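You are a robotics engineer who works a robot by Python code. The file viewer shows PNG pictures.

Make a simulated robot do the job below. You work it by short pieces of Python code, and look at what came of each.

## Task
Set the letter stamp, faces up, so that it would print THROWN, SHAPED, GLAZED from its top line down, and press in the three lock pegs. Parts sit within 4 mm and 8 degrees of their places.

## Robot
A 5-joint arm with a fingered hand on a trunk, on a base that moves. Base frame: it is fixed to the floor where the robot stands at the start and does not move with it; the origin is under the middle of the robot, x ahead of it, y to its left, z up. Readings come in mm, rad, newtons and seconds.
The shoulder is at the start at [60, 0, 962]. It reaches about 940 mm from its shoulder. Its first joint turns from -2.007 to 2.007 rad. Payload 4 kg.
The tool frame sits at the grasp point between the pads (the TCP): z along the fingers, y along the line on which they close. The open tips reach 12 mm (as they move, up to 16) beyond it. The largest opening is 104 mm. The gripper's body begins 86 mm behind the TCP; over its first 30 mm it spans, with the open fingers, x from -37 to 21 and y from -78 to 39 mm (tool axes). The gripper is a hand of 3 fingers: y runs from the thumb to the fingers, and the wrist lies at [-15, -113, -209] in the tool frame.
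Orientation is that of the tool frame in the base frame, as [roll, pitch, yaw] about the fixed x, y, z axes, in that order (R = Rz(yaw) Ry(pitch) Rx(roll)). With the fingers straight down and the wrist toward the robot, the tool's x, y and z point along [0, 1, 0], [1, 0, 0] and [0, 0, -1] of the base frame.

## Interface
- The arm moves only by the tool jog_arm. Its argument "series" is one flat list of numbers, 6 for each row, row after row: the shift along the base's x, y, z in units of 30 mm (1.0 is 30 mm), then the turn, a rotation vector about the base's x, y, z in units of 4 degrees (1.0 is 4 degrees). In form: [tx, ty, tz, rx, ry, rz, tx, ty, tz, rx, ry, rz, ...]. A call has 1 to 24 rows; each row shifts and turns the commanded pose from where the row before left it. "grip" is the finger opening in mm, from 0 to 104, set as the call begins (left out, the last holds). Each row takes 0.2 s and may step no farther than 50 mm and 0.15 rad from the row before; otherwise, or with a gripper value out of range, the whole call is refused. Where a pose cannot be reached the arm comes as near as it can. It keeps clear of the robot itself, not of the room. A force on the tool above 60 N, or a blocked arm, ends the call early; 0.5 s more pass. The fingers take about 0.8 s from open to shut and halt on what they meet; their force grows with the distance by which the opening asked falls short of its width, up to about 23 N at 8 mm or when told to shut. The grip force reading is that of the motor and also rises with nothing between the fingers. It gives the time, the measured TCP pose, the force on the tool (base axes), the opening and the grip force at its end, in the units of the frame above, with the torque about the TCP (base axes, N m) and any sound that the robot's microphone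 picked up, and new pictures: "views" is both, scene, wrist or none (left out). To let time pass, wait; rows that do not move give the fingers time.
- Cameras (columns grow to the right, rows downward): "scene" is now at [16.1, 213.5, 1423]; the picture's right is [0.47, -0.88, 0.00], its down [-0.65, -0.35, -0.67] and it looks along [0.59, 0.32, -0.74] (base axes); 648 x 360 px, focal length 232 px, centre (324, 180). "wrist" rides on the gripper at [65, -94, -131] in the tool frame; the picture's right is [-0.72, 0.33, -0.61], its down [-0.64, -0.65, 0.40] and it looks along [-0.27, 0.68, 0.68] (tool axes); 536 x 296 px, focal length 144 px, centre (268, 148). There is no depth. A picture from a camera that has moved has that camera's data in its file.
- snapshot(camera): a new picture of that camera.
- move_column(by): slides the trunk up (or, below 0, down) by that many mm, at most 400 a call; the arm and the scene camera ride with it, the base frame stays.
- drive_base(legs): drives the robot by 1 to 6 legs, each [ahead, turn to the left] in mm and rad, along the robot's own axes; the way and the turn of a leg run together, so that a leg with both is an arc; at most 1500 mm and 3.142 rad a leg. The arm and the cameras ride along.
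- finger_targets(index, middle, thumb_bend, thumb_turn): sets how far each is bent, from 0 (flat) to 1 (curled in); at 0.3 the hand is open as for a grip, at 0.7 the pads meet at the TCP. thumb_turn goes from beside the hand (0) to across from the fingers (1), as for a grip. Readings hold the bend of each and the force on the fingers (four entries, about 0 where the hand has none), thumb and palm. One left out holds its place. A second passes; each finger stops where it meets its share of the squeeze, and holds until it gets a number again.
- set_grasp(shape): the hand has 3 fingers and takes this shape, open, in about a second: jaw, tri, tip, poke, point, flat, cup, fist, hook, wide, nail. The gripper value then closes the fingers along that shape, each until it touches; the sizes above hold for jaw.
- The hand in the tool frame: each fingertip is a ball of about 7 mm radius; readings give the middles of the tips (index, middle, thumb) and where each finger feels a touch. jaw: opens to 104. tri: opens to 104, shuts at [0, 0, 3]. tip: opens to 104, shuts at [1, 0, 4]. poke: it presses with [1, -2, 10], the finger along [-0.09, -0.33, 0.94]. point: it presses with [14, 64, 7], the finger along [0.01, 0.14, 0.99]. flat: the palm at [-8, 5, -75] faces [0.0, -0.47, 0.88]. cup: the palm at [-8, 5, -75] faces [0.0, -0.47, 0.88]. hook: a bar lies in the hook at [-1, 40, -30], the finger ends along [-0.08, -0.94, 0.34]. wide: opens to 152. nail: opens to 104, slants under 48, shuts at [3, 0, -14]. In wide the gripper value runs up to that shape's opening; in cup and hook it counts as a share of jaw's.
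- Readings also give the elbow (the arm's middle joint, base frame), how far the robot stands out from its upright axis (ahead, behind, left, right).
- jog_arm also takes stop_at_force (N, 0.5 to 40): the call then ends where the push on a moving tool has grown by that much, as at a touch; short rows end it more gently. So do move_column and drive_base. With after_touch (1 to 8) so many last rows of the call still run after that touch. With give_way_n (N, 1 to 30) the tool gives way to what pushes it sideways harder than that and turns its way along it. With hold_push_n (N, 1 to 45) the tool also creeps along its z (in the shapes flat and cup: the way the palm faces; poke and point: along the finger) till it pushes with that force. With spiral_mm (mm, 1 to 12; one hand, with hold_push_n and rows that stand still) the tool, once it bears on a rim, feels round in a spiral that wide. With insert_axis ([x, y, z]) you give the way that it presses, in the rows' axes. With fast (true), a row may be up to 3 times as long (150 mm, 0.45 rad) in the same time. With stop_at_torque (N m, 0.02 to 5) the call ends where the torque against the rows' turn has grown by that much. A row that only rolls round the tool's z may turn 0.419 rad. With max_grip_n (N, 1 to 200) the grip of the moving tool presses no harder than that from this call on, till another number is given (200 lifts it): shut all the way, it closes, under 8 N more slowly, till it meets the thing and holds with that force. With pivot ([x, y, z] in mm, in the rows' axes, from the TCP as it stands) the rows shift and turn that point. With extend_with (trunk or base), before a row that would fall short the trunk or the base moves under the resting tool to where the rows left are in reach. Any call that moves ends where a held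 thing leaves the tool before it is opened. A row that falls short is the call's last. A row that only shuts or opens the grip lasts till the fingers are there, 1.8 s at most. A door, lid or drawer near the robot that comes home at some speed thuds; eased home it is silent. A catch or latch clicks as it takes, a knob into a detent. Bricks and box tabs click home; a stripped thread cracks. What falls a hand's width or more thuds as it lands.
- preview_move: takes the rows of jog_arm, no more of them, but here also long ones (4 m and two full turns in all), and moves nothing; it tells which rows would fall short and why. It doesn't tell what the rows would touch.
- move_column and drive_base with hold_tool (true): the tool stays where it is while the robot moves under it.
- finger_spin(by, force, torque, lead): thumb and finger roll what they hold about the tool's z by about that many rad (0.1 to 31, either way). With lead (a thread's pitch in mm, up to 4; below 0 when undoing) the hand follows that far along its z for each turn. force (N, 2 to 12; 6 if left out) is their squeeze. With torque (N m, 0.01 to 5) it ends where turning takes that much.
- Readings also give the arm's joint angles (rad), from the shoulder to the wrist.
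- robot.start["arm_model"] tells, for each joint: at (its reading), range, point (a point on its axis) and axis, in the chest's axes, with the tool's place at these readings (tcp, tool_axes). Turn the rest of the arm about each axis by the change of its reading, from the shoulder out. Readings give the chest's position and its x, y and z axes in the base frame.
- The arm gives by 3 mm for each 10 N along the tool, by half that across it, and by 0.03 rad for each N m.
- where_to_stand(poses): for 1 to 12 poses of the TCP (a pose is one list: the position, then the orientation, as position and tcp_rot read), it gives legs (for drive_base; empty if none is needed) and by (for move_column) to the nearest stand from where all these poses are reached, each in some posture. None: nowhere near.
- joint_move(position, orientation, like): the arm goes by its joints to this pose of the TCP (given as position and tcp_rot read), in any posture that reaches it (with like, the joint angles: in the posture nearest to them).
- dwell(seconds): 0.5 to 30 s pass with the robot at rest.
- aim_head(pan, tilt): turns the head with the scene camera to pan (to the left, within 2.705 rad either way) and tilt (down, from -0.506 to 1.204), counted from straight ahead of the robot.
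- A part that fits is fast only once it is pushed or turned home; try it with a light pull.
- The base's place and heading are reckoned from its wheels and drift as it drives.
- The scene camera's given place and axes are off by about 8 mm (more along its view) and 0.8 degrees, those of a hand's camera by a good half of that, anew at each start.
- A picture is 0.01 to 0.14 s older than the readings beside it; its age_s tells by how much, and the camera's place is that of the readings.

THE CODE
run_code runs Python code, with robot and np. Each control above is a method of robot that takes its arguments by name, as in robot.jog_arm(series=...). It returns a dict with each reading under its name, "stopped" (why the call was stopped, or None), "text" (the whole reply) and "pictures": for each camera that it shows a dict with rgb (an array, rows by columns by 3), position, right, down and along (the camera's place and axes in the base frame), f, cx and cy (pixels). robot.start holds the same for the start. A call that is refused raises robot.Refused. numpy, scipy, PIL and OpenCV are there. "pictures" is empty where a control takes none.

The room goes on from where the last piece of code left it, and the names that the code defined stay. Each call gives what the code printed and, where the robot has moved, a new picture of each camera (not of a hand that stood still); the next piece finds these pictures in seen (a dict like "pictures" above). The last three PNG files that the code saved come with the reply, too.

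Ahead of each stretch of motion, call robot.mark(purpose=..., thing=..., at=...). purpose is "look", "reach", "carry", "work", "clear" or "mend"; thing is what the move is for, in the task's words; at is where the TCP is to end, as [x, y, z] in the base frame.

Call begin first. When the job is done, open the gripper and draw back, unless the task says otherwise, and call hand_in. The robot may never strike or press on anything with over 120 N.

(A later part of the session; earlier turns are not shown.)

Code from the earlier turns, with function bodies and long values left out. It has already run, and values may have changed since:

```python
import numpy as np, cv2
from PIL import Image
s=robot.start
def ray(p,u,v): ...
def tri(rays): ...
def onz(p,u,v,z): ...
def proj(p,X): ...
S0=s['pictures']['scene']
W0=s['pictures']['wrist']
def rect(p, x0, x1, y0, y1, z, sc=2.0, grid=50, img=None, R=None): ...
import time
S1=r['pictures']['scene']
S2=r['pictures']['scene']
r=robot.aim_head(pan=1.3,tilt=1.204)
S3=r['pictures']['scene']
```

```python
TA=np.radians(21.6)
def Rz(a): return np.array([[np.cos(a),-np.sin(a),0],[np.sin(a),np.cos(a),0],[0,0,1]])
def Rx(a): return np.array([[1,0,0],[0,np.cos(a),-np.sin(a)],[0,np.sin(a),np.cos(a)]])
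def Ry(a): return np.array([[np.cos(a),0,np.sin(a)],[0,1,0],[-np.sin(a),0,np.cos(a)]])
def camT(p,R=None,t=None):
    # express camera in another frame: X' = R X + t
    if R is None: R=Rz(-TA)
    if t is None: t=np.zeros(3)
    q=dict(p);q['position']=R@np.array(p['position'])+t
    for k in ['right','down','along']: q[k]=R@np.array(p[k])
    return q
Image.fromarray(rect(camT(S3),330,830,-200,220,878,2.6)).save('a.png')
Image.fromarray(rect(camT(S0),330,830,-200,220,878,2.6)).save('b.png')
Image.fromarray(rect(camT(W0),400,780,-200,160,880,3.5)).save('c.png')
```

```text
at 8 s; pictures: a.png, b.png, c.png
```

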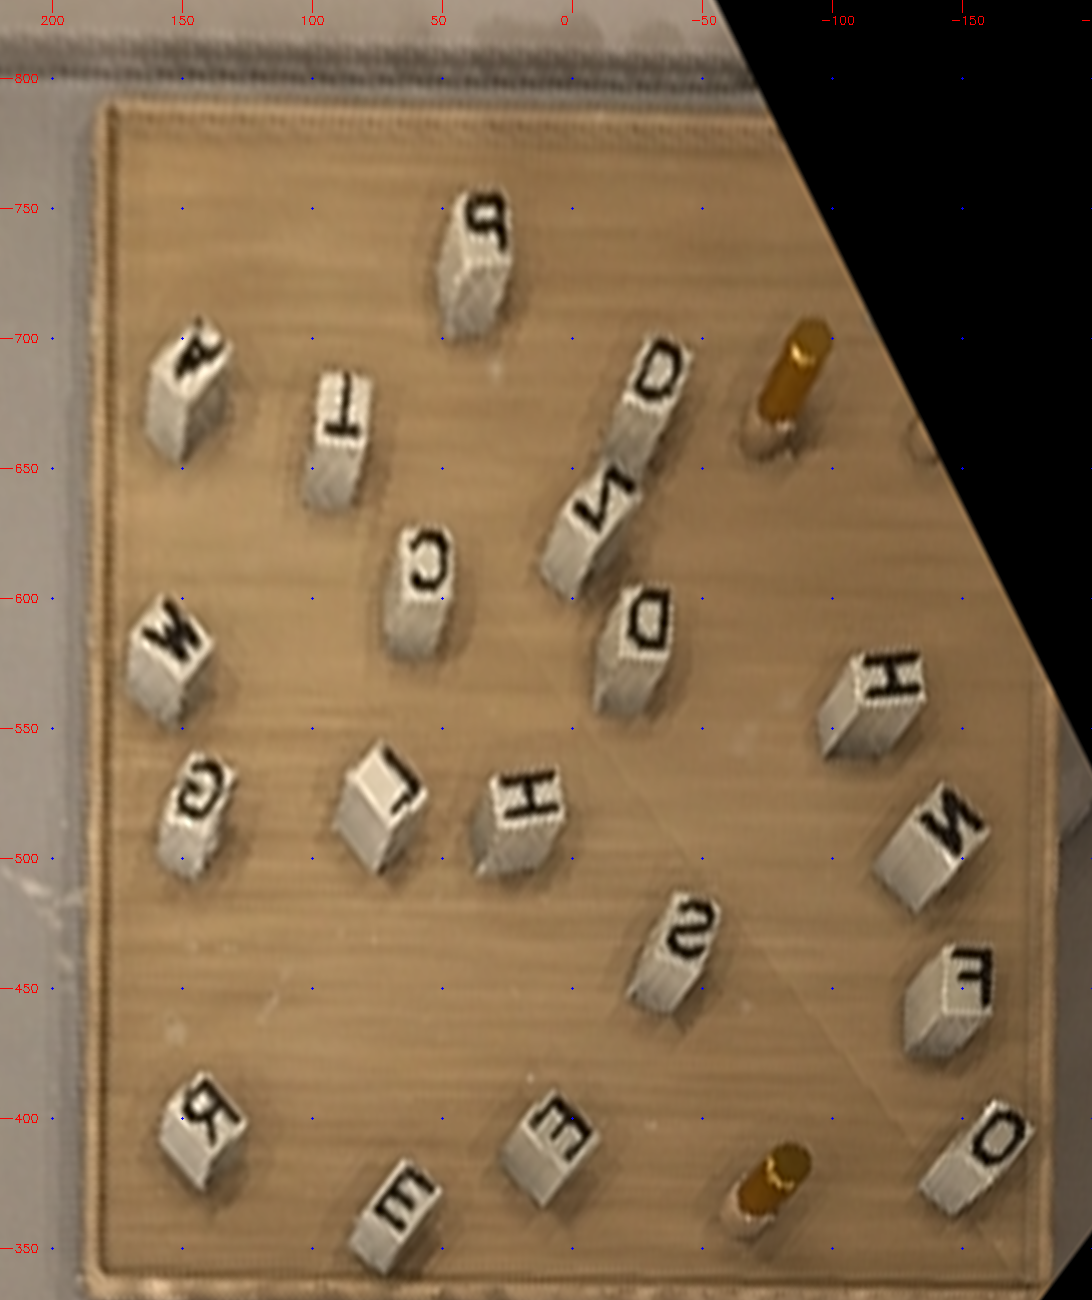

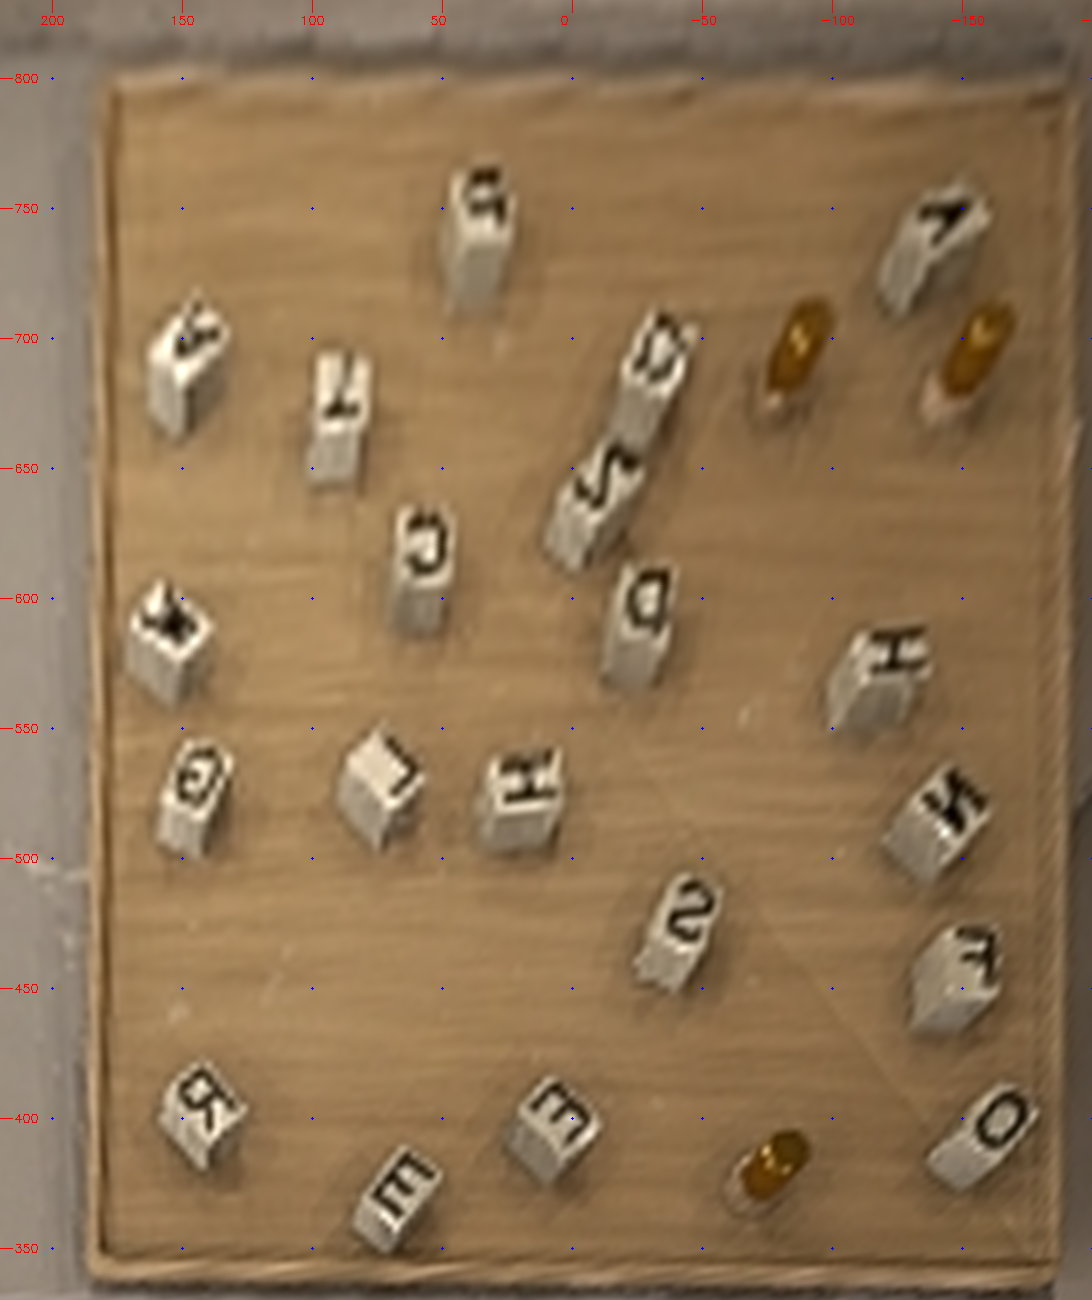

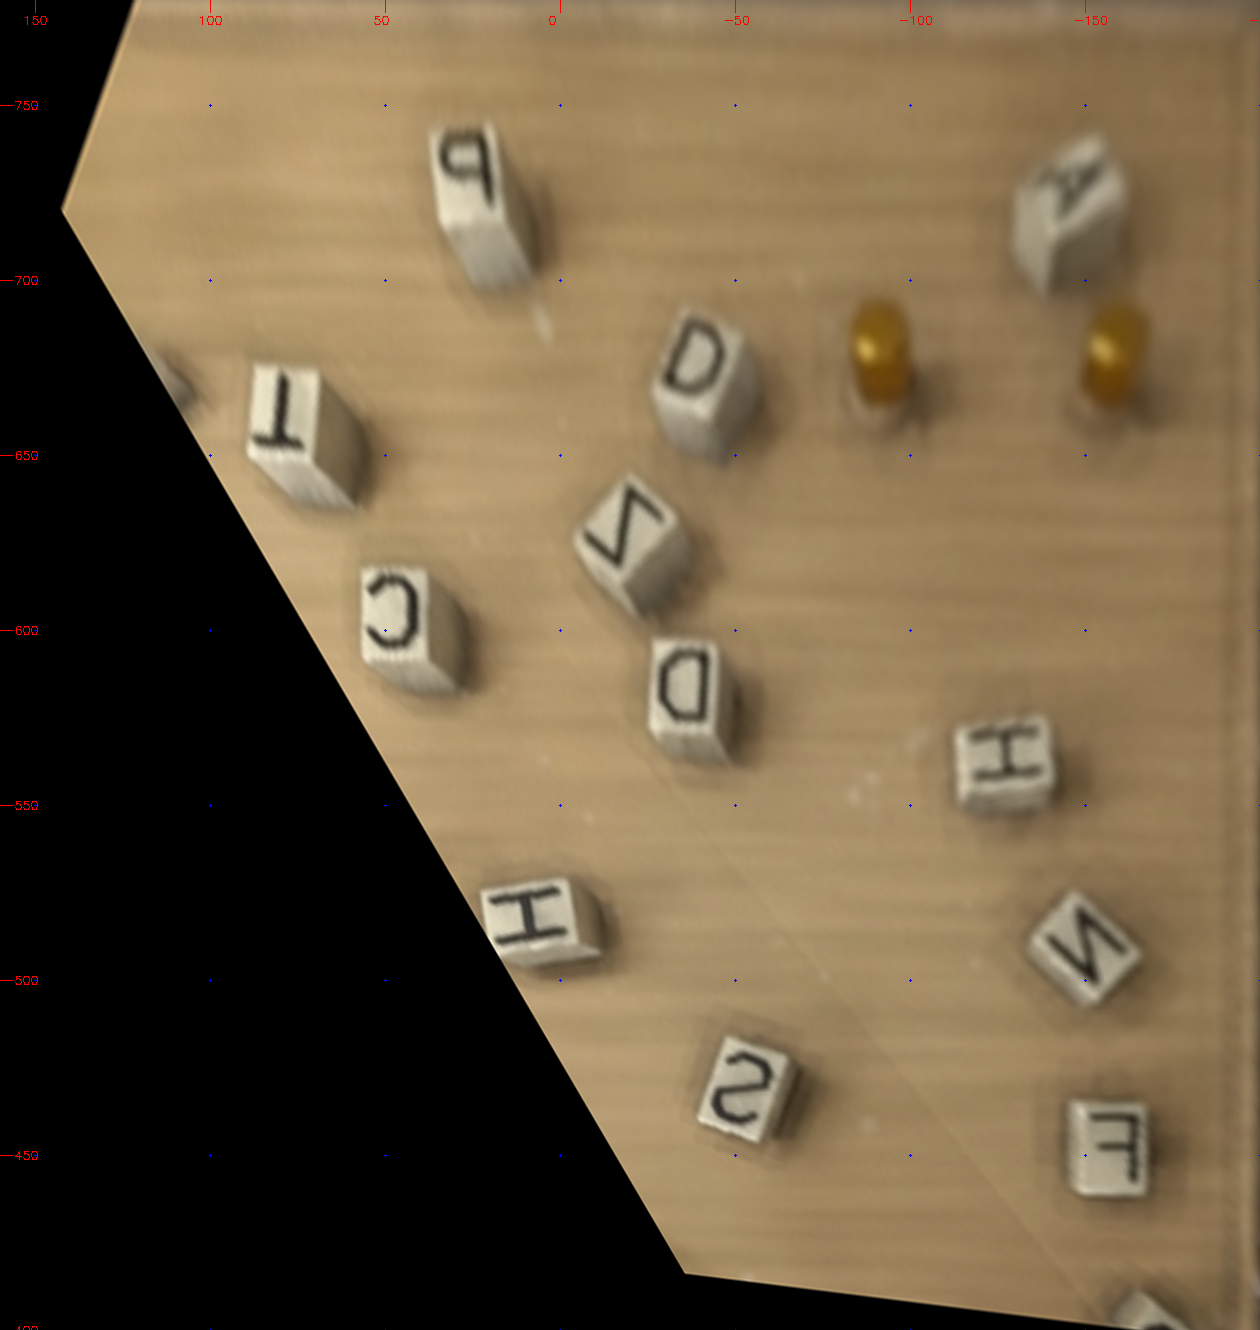

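```python
lib=r'''
import numpy as np, cv2, pickle
from PIL import Image
from scipy.spatial.transform import Rotation as Rot
from scipy.optimize import least_squares
def rv(v): return Rot.from_rotvec(v).as_matrix()
def rlog(R): return Rot.from_matrix(R).as_rotvec()
def eul(e): return Rot.from_euler('xyz',e).as_matrix()
def toeul(R): return Rot.from_matrix(R).as_euler('xyz')
AM=robot.start['arm_model']
JI=[0,1,3,5,6]
Q0=np.array(AM['at'])[JI]; QR=np.array(AM['range'])[JI]
JP=np.array(AM['point'])[JI]; JA=np.array(AM['axis'])[JI]; JA=JA/np.linalg.norm(JA,axis=1)[:,None]
P0=np.array(AM['tcp']); R0=Rot.from_matrix(np.array(AM['tool_axes']).T).as_matrix()
def fk(q,full=False):
    R=np.eye(3);t=np.zeros(3);pts=[]
    for i in range(5):
        pts.append(R@JP[i]+t)
        Ri=rv(JA[i]*(q[i]-Q0[i])); ti=JP[i]-Ri@JP[i]
        t=R@ti+t; R=R@Ri
    if full: return R@P0+t,R@R0,pts
    return R@P0+t,R@R0
AT=R0.T@JA[4]      # roll axis in the tool frame
WT=R0.T@(JP[3]-P0) # wrist point in the tool frame
def chest(r): return np.array(r['chest position'],float),np.array(r['chest axes'],float).T
def tool(r): return np.array(r['position'],float),eul(r['tcp_rot'])
def joints(r): return np.array(r['joint angles'])[JI]
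'''
open('lib1.py','w').write(lib);exec(lib)
print(AT,WT)
print(r.keys())
p,R=fk(joints(r));c,C=chest(r);print(c+C@p,toeul(C@R),tool(r)[0],r['tcp_rot'])
pv=robot.preview_move(series=[0,3,0,0,0,0]);print(pv['text'])
pv=robot.preview_move(series=[0,3,0,0,0,2.55]);print(pv['text'])
for z in [50,100,150,200]:
    print(z,[ (Rz(-TA)@onz(S3,u/2,v/2,z)).round().tolist() for u,v in [(675,372),(750,478),(838,568)]],[ (Rz(-TA)@onz(S0,u,v,z)).round().tolist() for u,v in [(258,302),(392,320)]])
print(tri([ray(camT(S0),160+264/4,120+570/4),ray(camT(S3),680/2,272/2)]))
```

```text
[3.99946269e-05 6.01829054e-01 7.98624936e-01] [ -15.12802536 -113.43917432 -209.25359395]
dict_keys(['stopped', 'text', 'time_s', 'position', 'tcp_rot', 'wrist_force', 'moment', 'width', 'finger_force', 'shape', 'bend', 'finger forces', 'fingertips', 'joint angles', 'elbow', 'trunk travel left (down, up)', 'robot x, y, heading', 'stands out', 'chest position', 'chest axes', 'head pan, tilt', 'pictures'])
[ 564.4693434     5.09115681 1020.04625053] [3.13989276 0.00969831 1.56451056] [ 564.9    6.4 1018.5] [3.141, 0.01, 1.564]
would fall short: row 1 (row 1: the arm can't take that pose from this posture; short by 70.0 mm and 0.017 rad; no clear posture reaches the last pose from here; with extend_with the robot looks for a place from which the rows are in reach)
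fingertips at the last pose, as now bent (base frame): [[622.0, 100.0, 1016.0], [623.0, 83.0, 1016.0], [505.0, 95.0, 1017.0]]
every row is in reach
fingertips at the last pose, as now bent (base frame): [[620.0, 111.0, 1016.0], [624.0, 94.0, 1016.0], [506.0, 85.0, 1017.0]]
50 [[401.0, 564.0, 50.0], [373.0, 186.0, 50.0], [403.0, -130.0, 50.0]] [[408.0, 588.0, 50.0], [404.0, -126.0, 50.0]]
100 [[388.0, 552.0, 100.0], [360.0, 187.0, 100.0], [390.0, -116.0, 100.0]] [[397.0, 573.0, 100.0], [392.0, -115.0, 100.0]]
150 [[374.0, 539.0, 150.0], [348.0, 189.0, 150.0], [377.0, -103.0, 150.0]] [[386.0, 559.0, 150.0], [381.0, -103.0, 150.0]]
200 [[361.0, 527.0, 200.0], [336.0, 191.0, 200.0], [363.0, -90.0, 200.0]] [[374.0, 545.0, 200.0], [370.0, -91.0, 200.0]]
(array([415.59769224, 609.388261  , 549.31095081]), [np.float64(0.6713346383989987), np.float64(0.6713346383991086)])
at 8 s; pictures: scene, wrist
```

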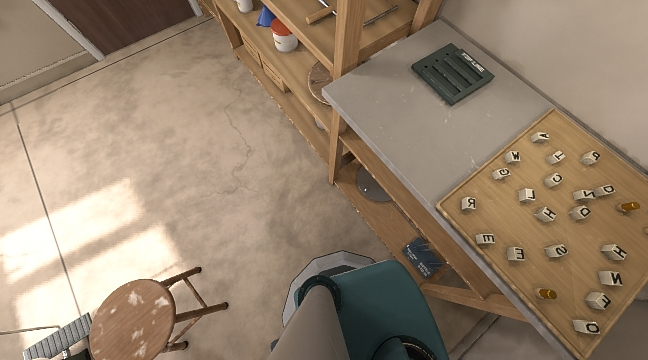

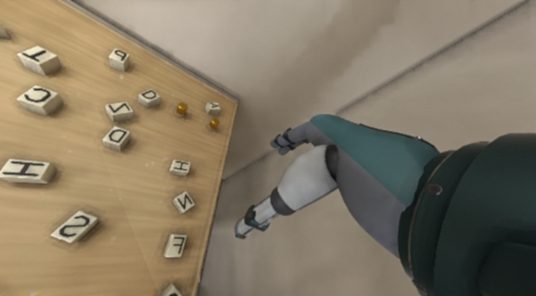

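```python
def show(r,keys=('stopped','time_s','position','tcp_rot','wrist_force','width','finger_force','joint angles','robot x, y, heading','chest position')):
    print({k:r.get(k) for k in keys})
robot.mark(purpose='reach',thing='letter G',at=[440,330,950])
r=robot.drive_base(legs=[[0,TA-np.pi/2]],hold_tool=True)
print(r['text'])
```

```text
time_s: 10.8
position: [565.1, 5.9, 1018.5]
tcp_rot: [3.141, 0.004, 1.571]
wrist_force: [0.5, -0.3, 0.5]
moment: [0.03, -0.02, -0.01]
width: 103.7
finger_force: 0.0
shape: jaw
bend: [0.3, 0.3, 0.3, 0.97]
finger forces: [0.0, 0.0, 0.0, 0.0, 0.1, 0.0]
fingertips: [[5.0, 57.2, 3.4], [-11.1, 59.5, 4.0], [-0.1, -59.5, 1.2]]
joint angles: [-0.134, 0.014, 0.0, 1.866, 0.0, 0.614, -0.007]
elbow: [102.4, -6.9, 1299.8]
trunk travel left (down, up): [-475.0, 515.0]
robot x, y, heading: [5.0, -1.1, -0.138]
stands out: [636.0, 286.0, 326.0, 326.0]
chest position: [0.0, 0.2, 961.9]
chest axes: [[0.9904, -0.138, -0.0001], [0.138, 0.9904, -0.0001], [0.0001, 0.0001, 1.0]]
head pan, tilt: [1.3, 1.201]
cut short: leg 1
at 11 s; pictures: scene, wrist
```

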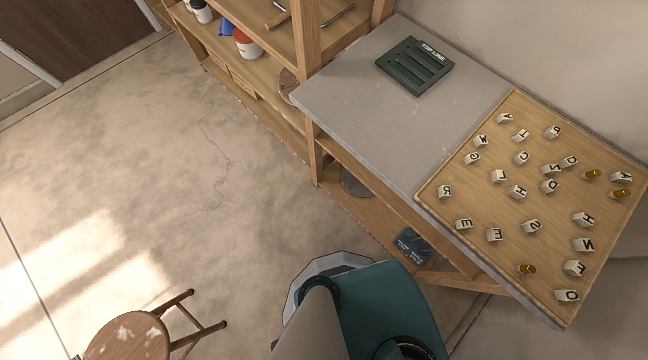

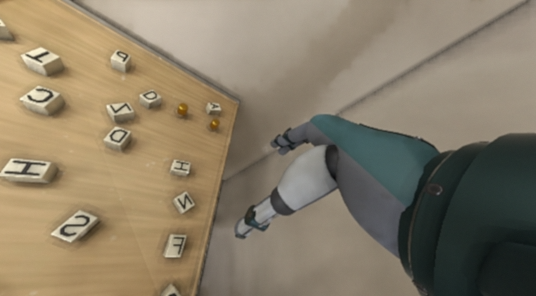

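```python
import re,ast
pv=robot.preview_move(series=[0,0,0,0,0,0]);print(pv)
def pv_tips(series,**k):
    pv=robot.preview_move(series=series,**k)
    return np.array(ast.literal_eval(re.search(r'\(base frame\): (\[\[.*\]\])',pv['text']).group(1)))
t0=time.time()
T=np.mean([pv_tips([d/30,d/30,d/30,0,0,0])-d for d in (np.arange(10)-4.5)/10],0)
print(T,time.time()-t0)
tips=np.array(r['fingertips'])
p,R=tool(r);print(p+tips@R.T)
c,C=chest(r);p,R=fk(joints(r));p=c+C@p;R=C@R;print(p,toeul(R));print(p+tips@R.T)
W1=seen['wrist'];print({k:v for k,v in W1.items() if k!='rgb'})
def camrel(W,p,R): return R.T@(W['position']-p), R.T@np.stack([W['right'],W['down'],W['along']],1)
print(camrel(W1,*tool(r)));print(camrel(W0,*tool(s)))
print(camrel(W1,p,R))
```

```text
{'stopped': None, 'text': 'every row is in reach\nfingertips at the last pose, as now bent (base frame): [[623.0, 10.0, 1017.0], [624.0, -7.0, 1016.0], [506.0, 4.0, 1017.0]]', 'every row is in reach': '', 'fingertips at the last pose, as now bent (base frame)': [[623.0, 10.0, 1017.0], [624.0, -7.0, 1016.0], [506.0, 4.0, 1017.0]], 'pictures': {}}
[[ 622.7   10.5 1016.5]
 [ 623.7   -6.5 1015.7]
 [ 505.7    4.3 1017.3]] 1.6734619140625
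[[ 622.30098817   10.89814605 1015.11392736]
 [ 624.60462292   -5.20365084 1014.57969519]
 [ 505.60074424    5.78294136 1017.26514721]]
[ 564.4814672     4.47111066 1019.28817568] [3.1399356  0.00426292 1.57188626]
[[ 621.67975023    9.5191371  1015.96134917]
 [ 623.99821972   -6.58023067 1015.43366565]
 [ 504.98559495    4.30072288 1017.99040159]]
{'position': array([ 470.2,   70.2, 1149.8]), 'right': array([ 0.3253, -0.7164,  0.6171]), 'down': array([-0.6511, -0.643 , -0.4032]), 'along': array([ 0.6857, -0.2707, -0.6757]), 'f': 144.2, 'cx': 268.0, 'cy': 148.0, 'age_s': 0.043}
(array([  63.7936141 ,  -94.80891792, -131.61243818]), array([[-0.7189289 , -0.64124944, -0.26813469],
       [ 0.32551805, -0.65147131,  0.68524364],
       [-0.61403639,  0.40538221,  0.67718418]]))
(array([  63.63820523,  -93.36476368, -133.19838489]), array([[-0.72055702, -0.63886196, -0.26928504],
       [ 0.3262254 , -0.65518512,  0.68138881],
       [-0.61173191,  0.40322047,  0.68053076]]))
(array([  65.273511  ,  -93.99074218, -130.94828627]), array([[-0.71935079, -0.64054781, -0.26856059],
       [ 0.3255217 , -0.65244881,  0.68426448],
       [-0.61349312,  0.40485427,  0.6779922 ]]))
at 11 s; pictures: scene, wrist
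```

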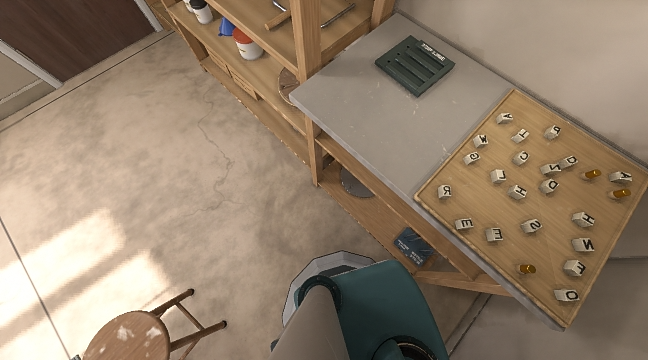

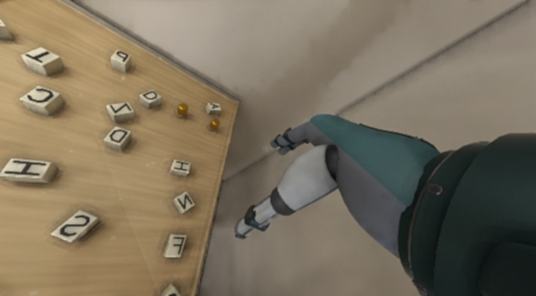

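```python
lib2=r'''
RD=np.array([[0,1,0],[1,0,0],[0,0,-1.]]).T
D2R=np.pi/180
def wrap(a): return (a+np.pi)%(2*np.pi)-np.pi
class St: pass
def ik(p,R,q0):
    f=lambda q:(lambda a,b:np.r_[a-p,300*rlog(b@R.T)])(*fk(q))
    o=least_squares(f,q0,method='lm');return o.x,np.linalg.norm(o.fun)
def cons(p,R,c,C):
    sh=c+C@JP[0]; w=p+R@WT-sh; a=R@AT
    return (w[0]*a[1]-w[1]*a[0])/np.hypot(w[0],w[1])
def pose_b(p,beta,alpha,c,C):
    # pinch heading beta, pitch alpha; solves the lean about the pinch line
    mk=lambda ph:Rz(beta)@Ry(alpha)@Rx(ph)@RD
    o=least_squares(lambda x:[cons(p,mk(x[0]),c,C)],[0.],bounds=(-1.2,1.2))
    return mk(o.x[0]),o.x[0]
def pose_p(p,phi,alpha,c,C,flip=False):
    # lean phi, pitch alpha; solves the pinch heading
    sh=c+C@JP[0]; b0=np.arctan2(*(p-sh)[[1,0]])+(np.pi if flip else 0)
    mk=lambda b:Rz(b)@Ry(alpha)@Rx(phi)@RD
    o=least_squares(lambda x:[cons(p,mk(x[0]),c,C)],[b0])
    return mk(o.x[0]),o.x[0]
def ik_an(p,R,c,C):
    pl=C.T@(p-c);Rl=C.T@R
    w=pl+Rl@WT-JP[1];az=np.arctan2(w[1],w[0]);rr=np.hypot(w[0],w[1])
    u0=JP[2]-JP[1];f0=JP[3]-JP[2];L1=np.linalg.norm(u0);L2=np.linalg.norm(f0)
    e1=np.arctan2(u0[2],np.hypot(u0[0],u0[1]));e2=np.arctan2(f0[2],np.hypot(f0[0],f0[1]))
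    d=np.hypot(rr,w[2])
    if d>L1+L2-1e-6: return None
    a1=np.arctan2(w[2],rr)+np.arccos((L1**2+d*d-L2**2)/(2*L1*d)); a2=np.arctan2(w[2],rr)-np.arccos((L2**2+d*d-L1**2)/(2*L2*d))
    a=Rl@AT; ea=np.arctan2(a[2],a[0]*np.cos(az)+a[1]*np.sin(az)); ea0=np.arctan2(JA[4][2],np.hypot(JA[4][0],JA[4][1]))
    q=np.array([-az,Q0[1]+e1-a1,0,0,0]);q[2]=Q0[2]+(e2-a2)-(q[1]-Q0[1]);q[3]=Q0[3]+wrap(ea0-ea)-(e2-a2)
    _,R5=fk(q); q[4]=rlog(R5.T@Rl)@AT
    return q
def ease(n,mode='both'):
    t=np.arange(1,n+1)/n
    if n<3 or mode=='none': return t
    v=np.ones(n)
    k=min(3,n//2)
    ramp=np.arange(1,k+1)/(k+1)
    if mode in('both','in'): v[:k]=ramp
    if mode in('both','out'): v[-k:]=np.minimum(v[-k:],ramp[::-1])
    return np.cumsum(v)/v.sum()
def torows(p0,R0_,poses):
    rows=[]
    for p,R in poses:
        rows.append(np.r_[(p-p0)/30,rlog(R@R0_.T)/(4*D2R)]);p0,R0_=p,R
    return np.array(rows)
def resample(fn,vmax=42,wmax=0.13,mode='both',nmin=1):
    ss=np.linspace(0,1,121);P=[fn(x) for x in ss]
    d=[max(np.linalg.norm(P[i+1][0]-P[i][0])/vmax,np.linalg.norm(rlog(P[i+1][1]@P[i][1].T))/wmax,1e-9) for i in range(120)]
    L=np.r_[0,np.cumsum(d)]
    n=max(nmin,int(np.ceil(L[-1])))
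    while np.diff(np.r_[0,ease(n,mode)]).max()*L[-1]>1.0: n+=1
    return [fn(np.interp(e*L[-1],L,ss)) for e in ease(n,mode)]
def fkw(q,c,C):
    p,R=fk(q);return c+C@p,C@R
PICS=[]
def upd(r,reset=False):
    St.r=r
    St.c,St.C=chest(r)
    if reset: St.p,St.R=fkw(joints(r),St.c,St.C)
    return r
def keep(r,name,pics=None):
    pics=pics if pics is not None else r['pictures']
    d=dict(name=name,r={k:v for k,v in r.items() if k not in('pictures','text')},pics=dict(pics),cmd=(St.p.copy(),St.R.copy()),stand=St.stand)
    PICS.append(d);return d
def jog(poses,**k):
    rows=torows(St.p,St.R,poses)
    for i in range(0,len(rows),24):
        kk=dict(k)
        if i+24<len(rows): kk.pop('views',None)
        r=robot.jog_arm(series=[float(x) for x in rows[i:i+24].ravel()],**kk)
        short=r['stopped'] is not None or 'short' in r['text']
        St.p,St.R=poses[min(i+24,len(rows))-1]
        upd(r,reset=short)
        if short:
            print('!!',r['stopped'],[l for l in r['text'].split('\n') if 'short' in l or 'stop' in l]);break
    return r
def err():
    p,R=tool(St.r);pf,Rf=fkw(joints(St.r),St.c,St.C)
    print('read-cmd',(p-St.p).round(1),(rlog(R@St.R.T)).round(4),'fk-cmd',(pf-St.p).round(1),rlog(Rf@St.R.T).round(4))
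'''
open('lib2.py','w').write(lib2);exec(lib2)
St.stand=0
upd(s,True);keep(s,'start')
St.stand=1
upd(r,True);keep(r,'turn0',seen)
print(ik_an(St.p,St.R,St.c,St.C),joints(r))
def T2B(x): return Rz(TA)@np.array(x,float)
sh=St.c+St.C@JP[0]
def polar(psi,rad,z): return np.array([sh[0]+rad*np.cos(psi*D2R+TA),sh[1]+rad*np.sin(psi*D2R+TA),z])
def path_polar(p1,alpha1=0,phi1=0):
    p0=St.p;sh=St.c+St.C@JP[0]
    a0=np.arctan2(*(p0-sh)[[1,0]]);a1=a0+wrap(np.arctan2(*(p1-sh)[[1,0]])-a0)
    r0=np.linalg.norm((p0-sh)[:2]);r1=np.linalg.norm((p1-sh)[:2])
    y=St.R[:,1];al0=-np.arcsin(y[2]);b0=np.arctan2(y[1],y[0]);M=(Rz(b0)@Ry(al0)).T@St.R@RD.T;ph0=np.arctan2(M[2,1],M[1,1])
    def fn(t):
        a=a0+(a1-a0)*t;rr=r0+(r1-r0)*t
        p=np.array([sh[0]+rr*np.cos(a),sh[1]+rr*np.sin(a),p0[2]+(p1[2]-p0[2])*t])
        return p,pose_p(p,ph0+(phi1-ph0)*t,al0+(alpha1-al0)*t,St.c,St.C)[0]
    return fn
r=upd(robot.set_grasp(shape='tip'));print(r['text'])
poses=resample(path_polar(polar(10,540,985)))
print(len(poses),robot.preview_move(series=torows(St.p,St.R,poses).ravel().tolist())['text'])
r=jog(poses,grip=46,views='both');keep(r,'swing1');err();print(r['text'])
Image.fromarray(rect(camT(r['pictures']['wrist']),420,780,-60,260,880,3.5)).save('a.png')
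```

```text
[-0.13402298  0.01389107  1.866122    0.61399886 -0.00698167] [-0.134  0.014  1.866  0.614 -0.007]
time_s: 11.7
position: [564.9, 4.5, 1020.3]
tcp_rot: [3.141, 0.004, 1.571]
wrist_force: [0.0, 0.1, 0.1]
moment: [0.0, 0.02, 0.03]
width: 97.8
finger_force: 0.1
shape: tip
bend: [0.31, 0.92, 0.3, 0.97]
finger forces: [0.0, 0.2, 0.0, 0.0, 0.1, 0.0]
fingertips: [[0.1, 57.9, 1.8], [-9.2, -2.9, -45.2], [-0.1, -59.5, 1.2]]
joint angles: [-0.134, 0.014, 0.0, 1.866, 0.0, 0.614, -0.007]
elbow: [103.9, -7.4, 1300.2]
trunk travel left (down, up): [-475.0, 515.0]
robot x, y, heading: [5.0, -1.1, -0.138]
stands out: [625.0, 286.0, 326.0, 326.0]
chest position: [-0.1, 0.2, 961.9]
chest axes: [[0.9905, -0.1378, 0.0], [0.1378, 0.9905, -0.0001], [0.0, 0.0001, 1.0]]
head pan, tilt: [1.3, 1.201]
10 every row is in reach
fingertips at the last pose, as now bent (base frame): [[570.0, 304.0, 983.0], [520.0, 265.0, 1032.0], [468.0, 245.0, 983.0]]
read-cmd [ 1.1  1.4 -0.1] [ 0.002   0.0005 -0.0022] fk-cmd [ 1.9  0.8 -0.1] [ 0.0018 -0.0009 -0.0023]
time_s: 14.7
position: [520.4, 276.2, 984.9]
tcp_rot: [3.141, -0.002, 2.092]
wrist_force: [-0.3, 0.0, -0.1]
moment: [0.0, 0.02, 0.0]
width: 43.2
finger_force: 0.1
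shape: tip
bend: [0.52, 0.93, 0.53, 1.0]
finger forces: [0.0, 0.0, 0.1, 0.1, 0.0, 0.1]
fingertips: [[0.7, 30.2, 4.1], [-9.3, -4.5, -46.7], [-0.4, -31.4, 2.7]]
joint angles: [-0.661, 0.143, 0.0, 1.813, 0.0, 0.538, 0.002]
elbow: [134.1, 34.7, 1294.6]
joints allow a turn about the tool's z of: [0.0, 0.0]
trunk travel left (down, up): [-475.0, 515.0]
robot x, y, heading: [5.0, -1.1, -0.138]
stands out: [525.0, 286.0, 386.0, 326.0]
chest position: [-0.1, 0.3, 961.9]
chest axes: [[0.9904, -0.1379, 0.0], [0.1379, 0.9904, -0.0002], [0.0, 0.0002, 1.0]]
head pan, tilt: [1.3, 1.201]
at 15 s; pictures: scene, wrist, a.png
```

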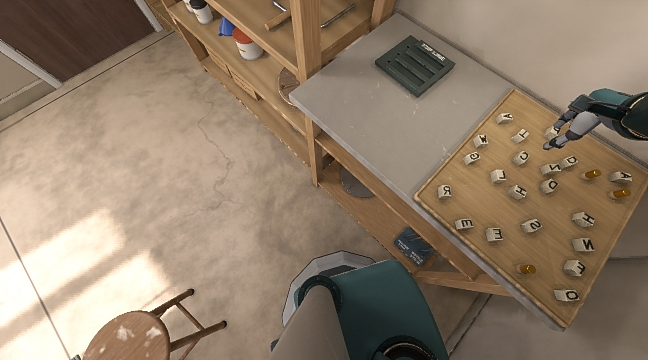

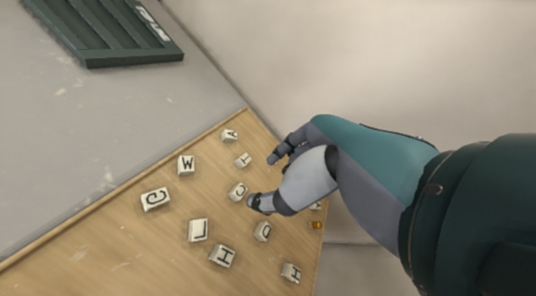

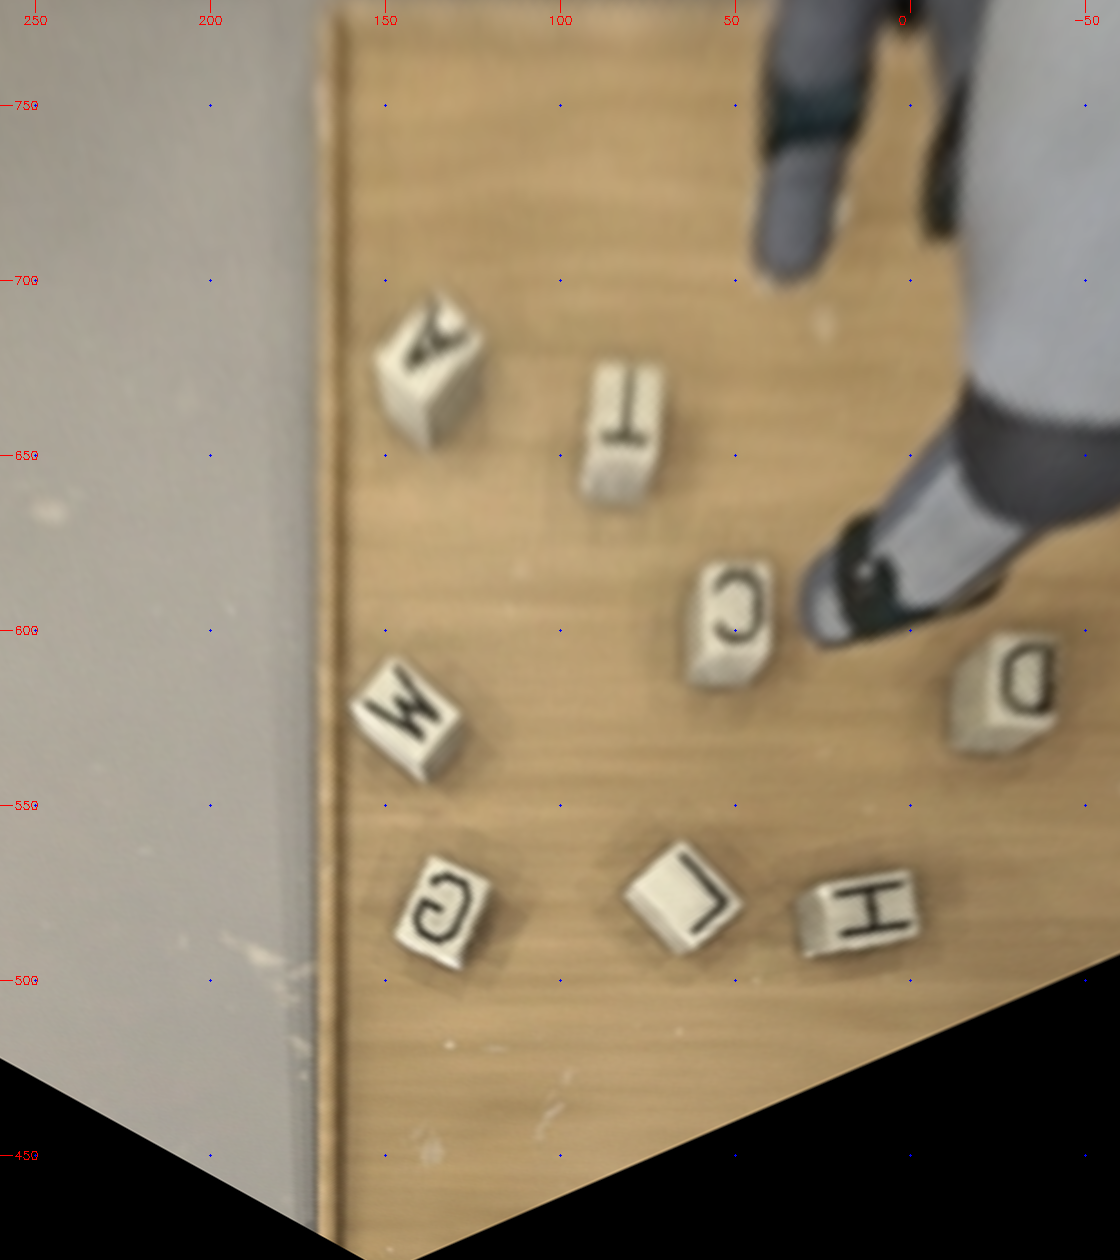

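```python
poses=resample(path_polar(polar(36,610,945)))
print(len(poses),robot.preview_move(series=torows(St.p,St.R,poses).ravel().tolist())['text'])
r=jog(poses,views='both');keep(r,'swing2');err();show(r)
W=r['pictures']['wrist']
Image.fromarray(W['rgb']).resize((1608,888),Image.BICUBIC).save('a.png')
Image.fromarray(rect(camT(W),560,800,300,560,870,4.5)).save('b.png')
```

```text
10 every row is in reach
fingertips at the last pose, as now bent (base frame): [[403.0, 532.0, 941.0], [391.0, 499.0, 992.0], [369.0, 481.0, 942.0]]
read-cmd [0.9 0.7 1.3] [ 0.0036  0.0024 -0.003 ] fk-cmd [ 0.3  1.1 -0.4] [-0.0002  0.0037 -0.0036]
{'stopped': None, 'time_s': 17.1, 'position': [387.2, 507.6, 946.3], 'tcp_rot': [3.14, -0.004, 2.548], 'wrist_force': [0.3, 0.3, 0.0], 'width': 43.2, 'finger_force': 0.1, 'joint angles': [-1.119, 0.374, 0.0, 1.616, 0.0, 0.508, 0.005], 'robot x, y, heading': [5.0, -1.1, -0.138], 'chest position': [-0.1, 0.2, 961.9]}
at 17 s; pictures: scene, wrist, a.png, b.png
```

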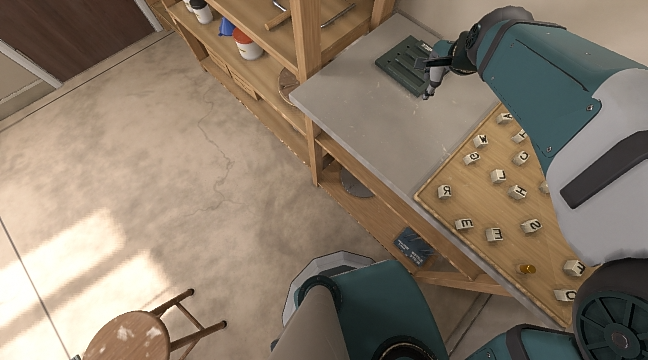

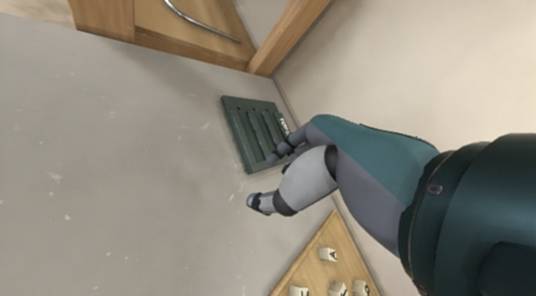

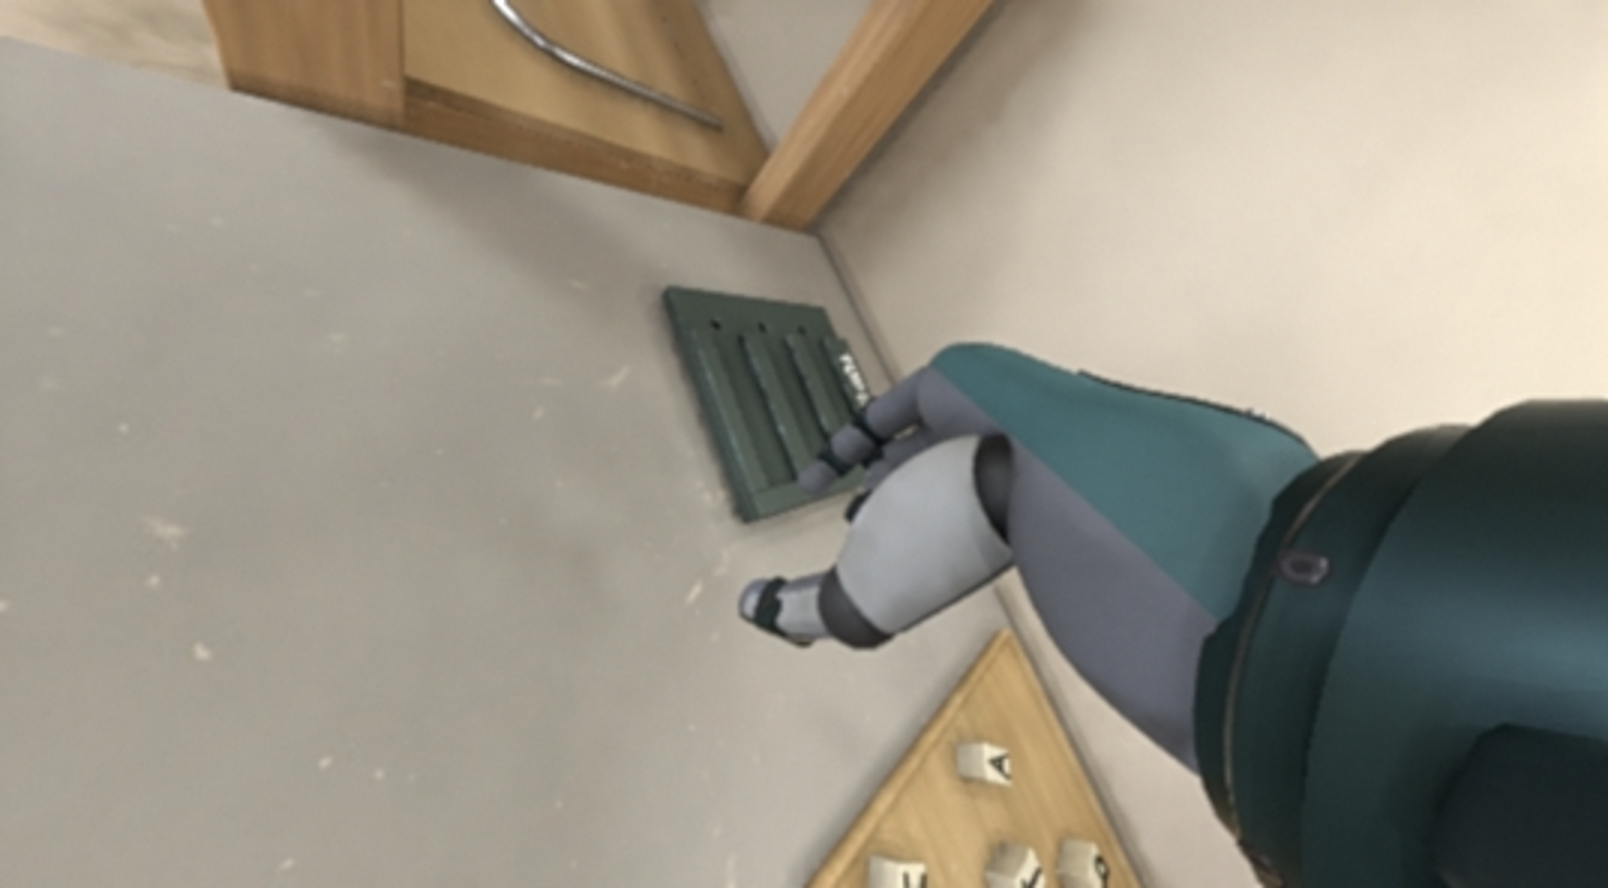

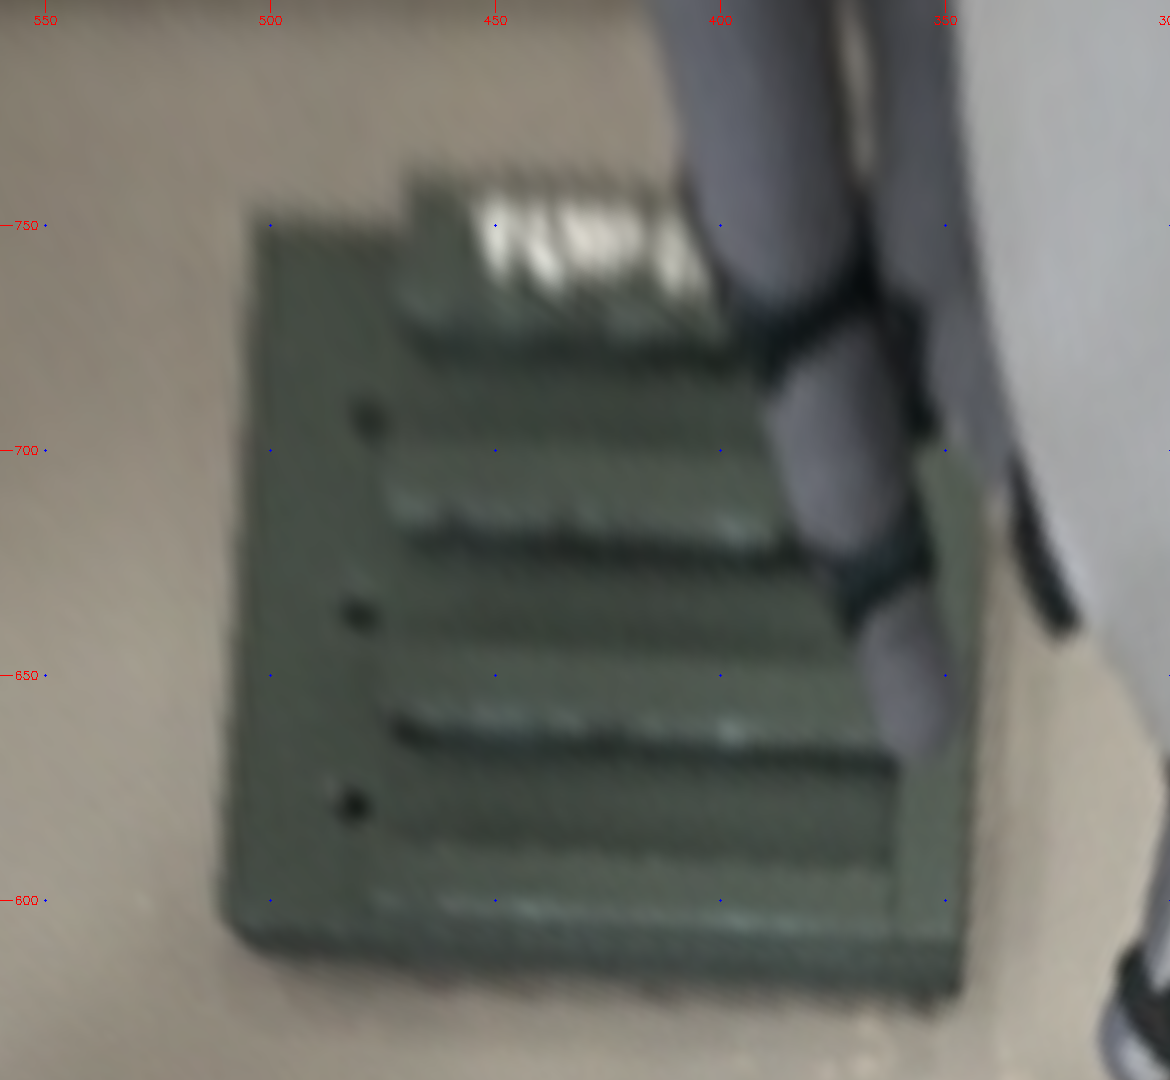

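```python
h=r['robot x, y, heading'][2]
turn=(TA-91.3*D2R)-h
r=robot.drive_base(legs=[[0,turn],[-430,0]])
St.stand+=1;upd(r,True);print(r['text'])
W=robot.snapshot(camera='wrist')['pictures']['wrist'];S=r['pictures']['scene']
keep(r,'stand2',dict(wrist=W,scene=S))
print(Rz(-TA)@St.c,Rz(-TA)@St.p)
Image.fromarray(S['rgb']).resize((1296,720),Image.LANCZOS).save('a.png')
Image.fromarray(rect(camT(W),420,780,-100,260,880,3.2)).save('b.png')
Image.fromarray(rect(camT(S),560,800,300,560,870,4.5)).save('c.png')
```

```text
time_s: 22.6
position: [483.7, 292.8, 945.5]
tcp_rot: [-3.141, -0.002, 1.47]
wrist_force: [0.6, 0.9, -0.4]
moment: [-0.01, -0.01, -0.01]
width: 43.2
finger_force: 0.1
shape: tip
bend: [0.52, 0.93, 0.53, 1.0]
finger forces: [0.0, 0.0, 0.0, 0.1, 0.1, 0.0]
fingertips: [[0.7, 30.2, 4.1], [-9.3, -4.5, -46.7], [-0.4, -31.4, 2.7]]
joint angles: [-1.121, 0.374, 0.0, 1.613, 0.0, 0.51, 0.003]
elbow: [30.5, 321.4, 1262.9]
trunk travel left (down, up): [-475.0, 515.0]
robot x, y, heading: [-148.9, 392.5, -1.214]
stands out: [352.0, 286.0, 609.0, 326.0]
chest position: [-149.2, 392.8, 961.9]
chest axes: [[0.3473, -0.9378, 0.0004], [0.9378, 0.3473, -0.0002], [0.0001, 0.0004, 1.0]]
head pan, tilt: [1.3, 1.201]
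[  5.8766726  420.14038692 961.9       ] [555.93400624  95.66902226 945.74073465]
at 23 s; pictures: scene, wrist, a.png, b.png, c.png
```

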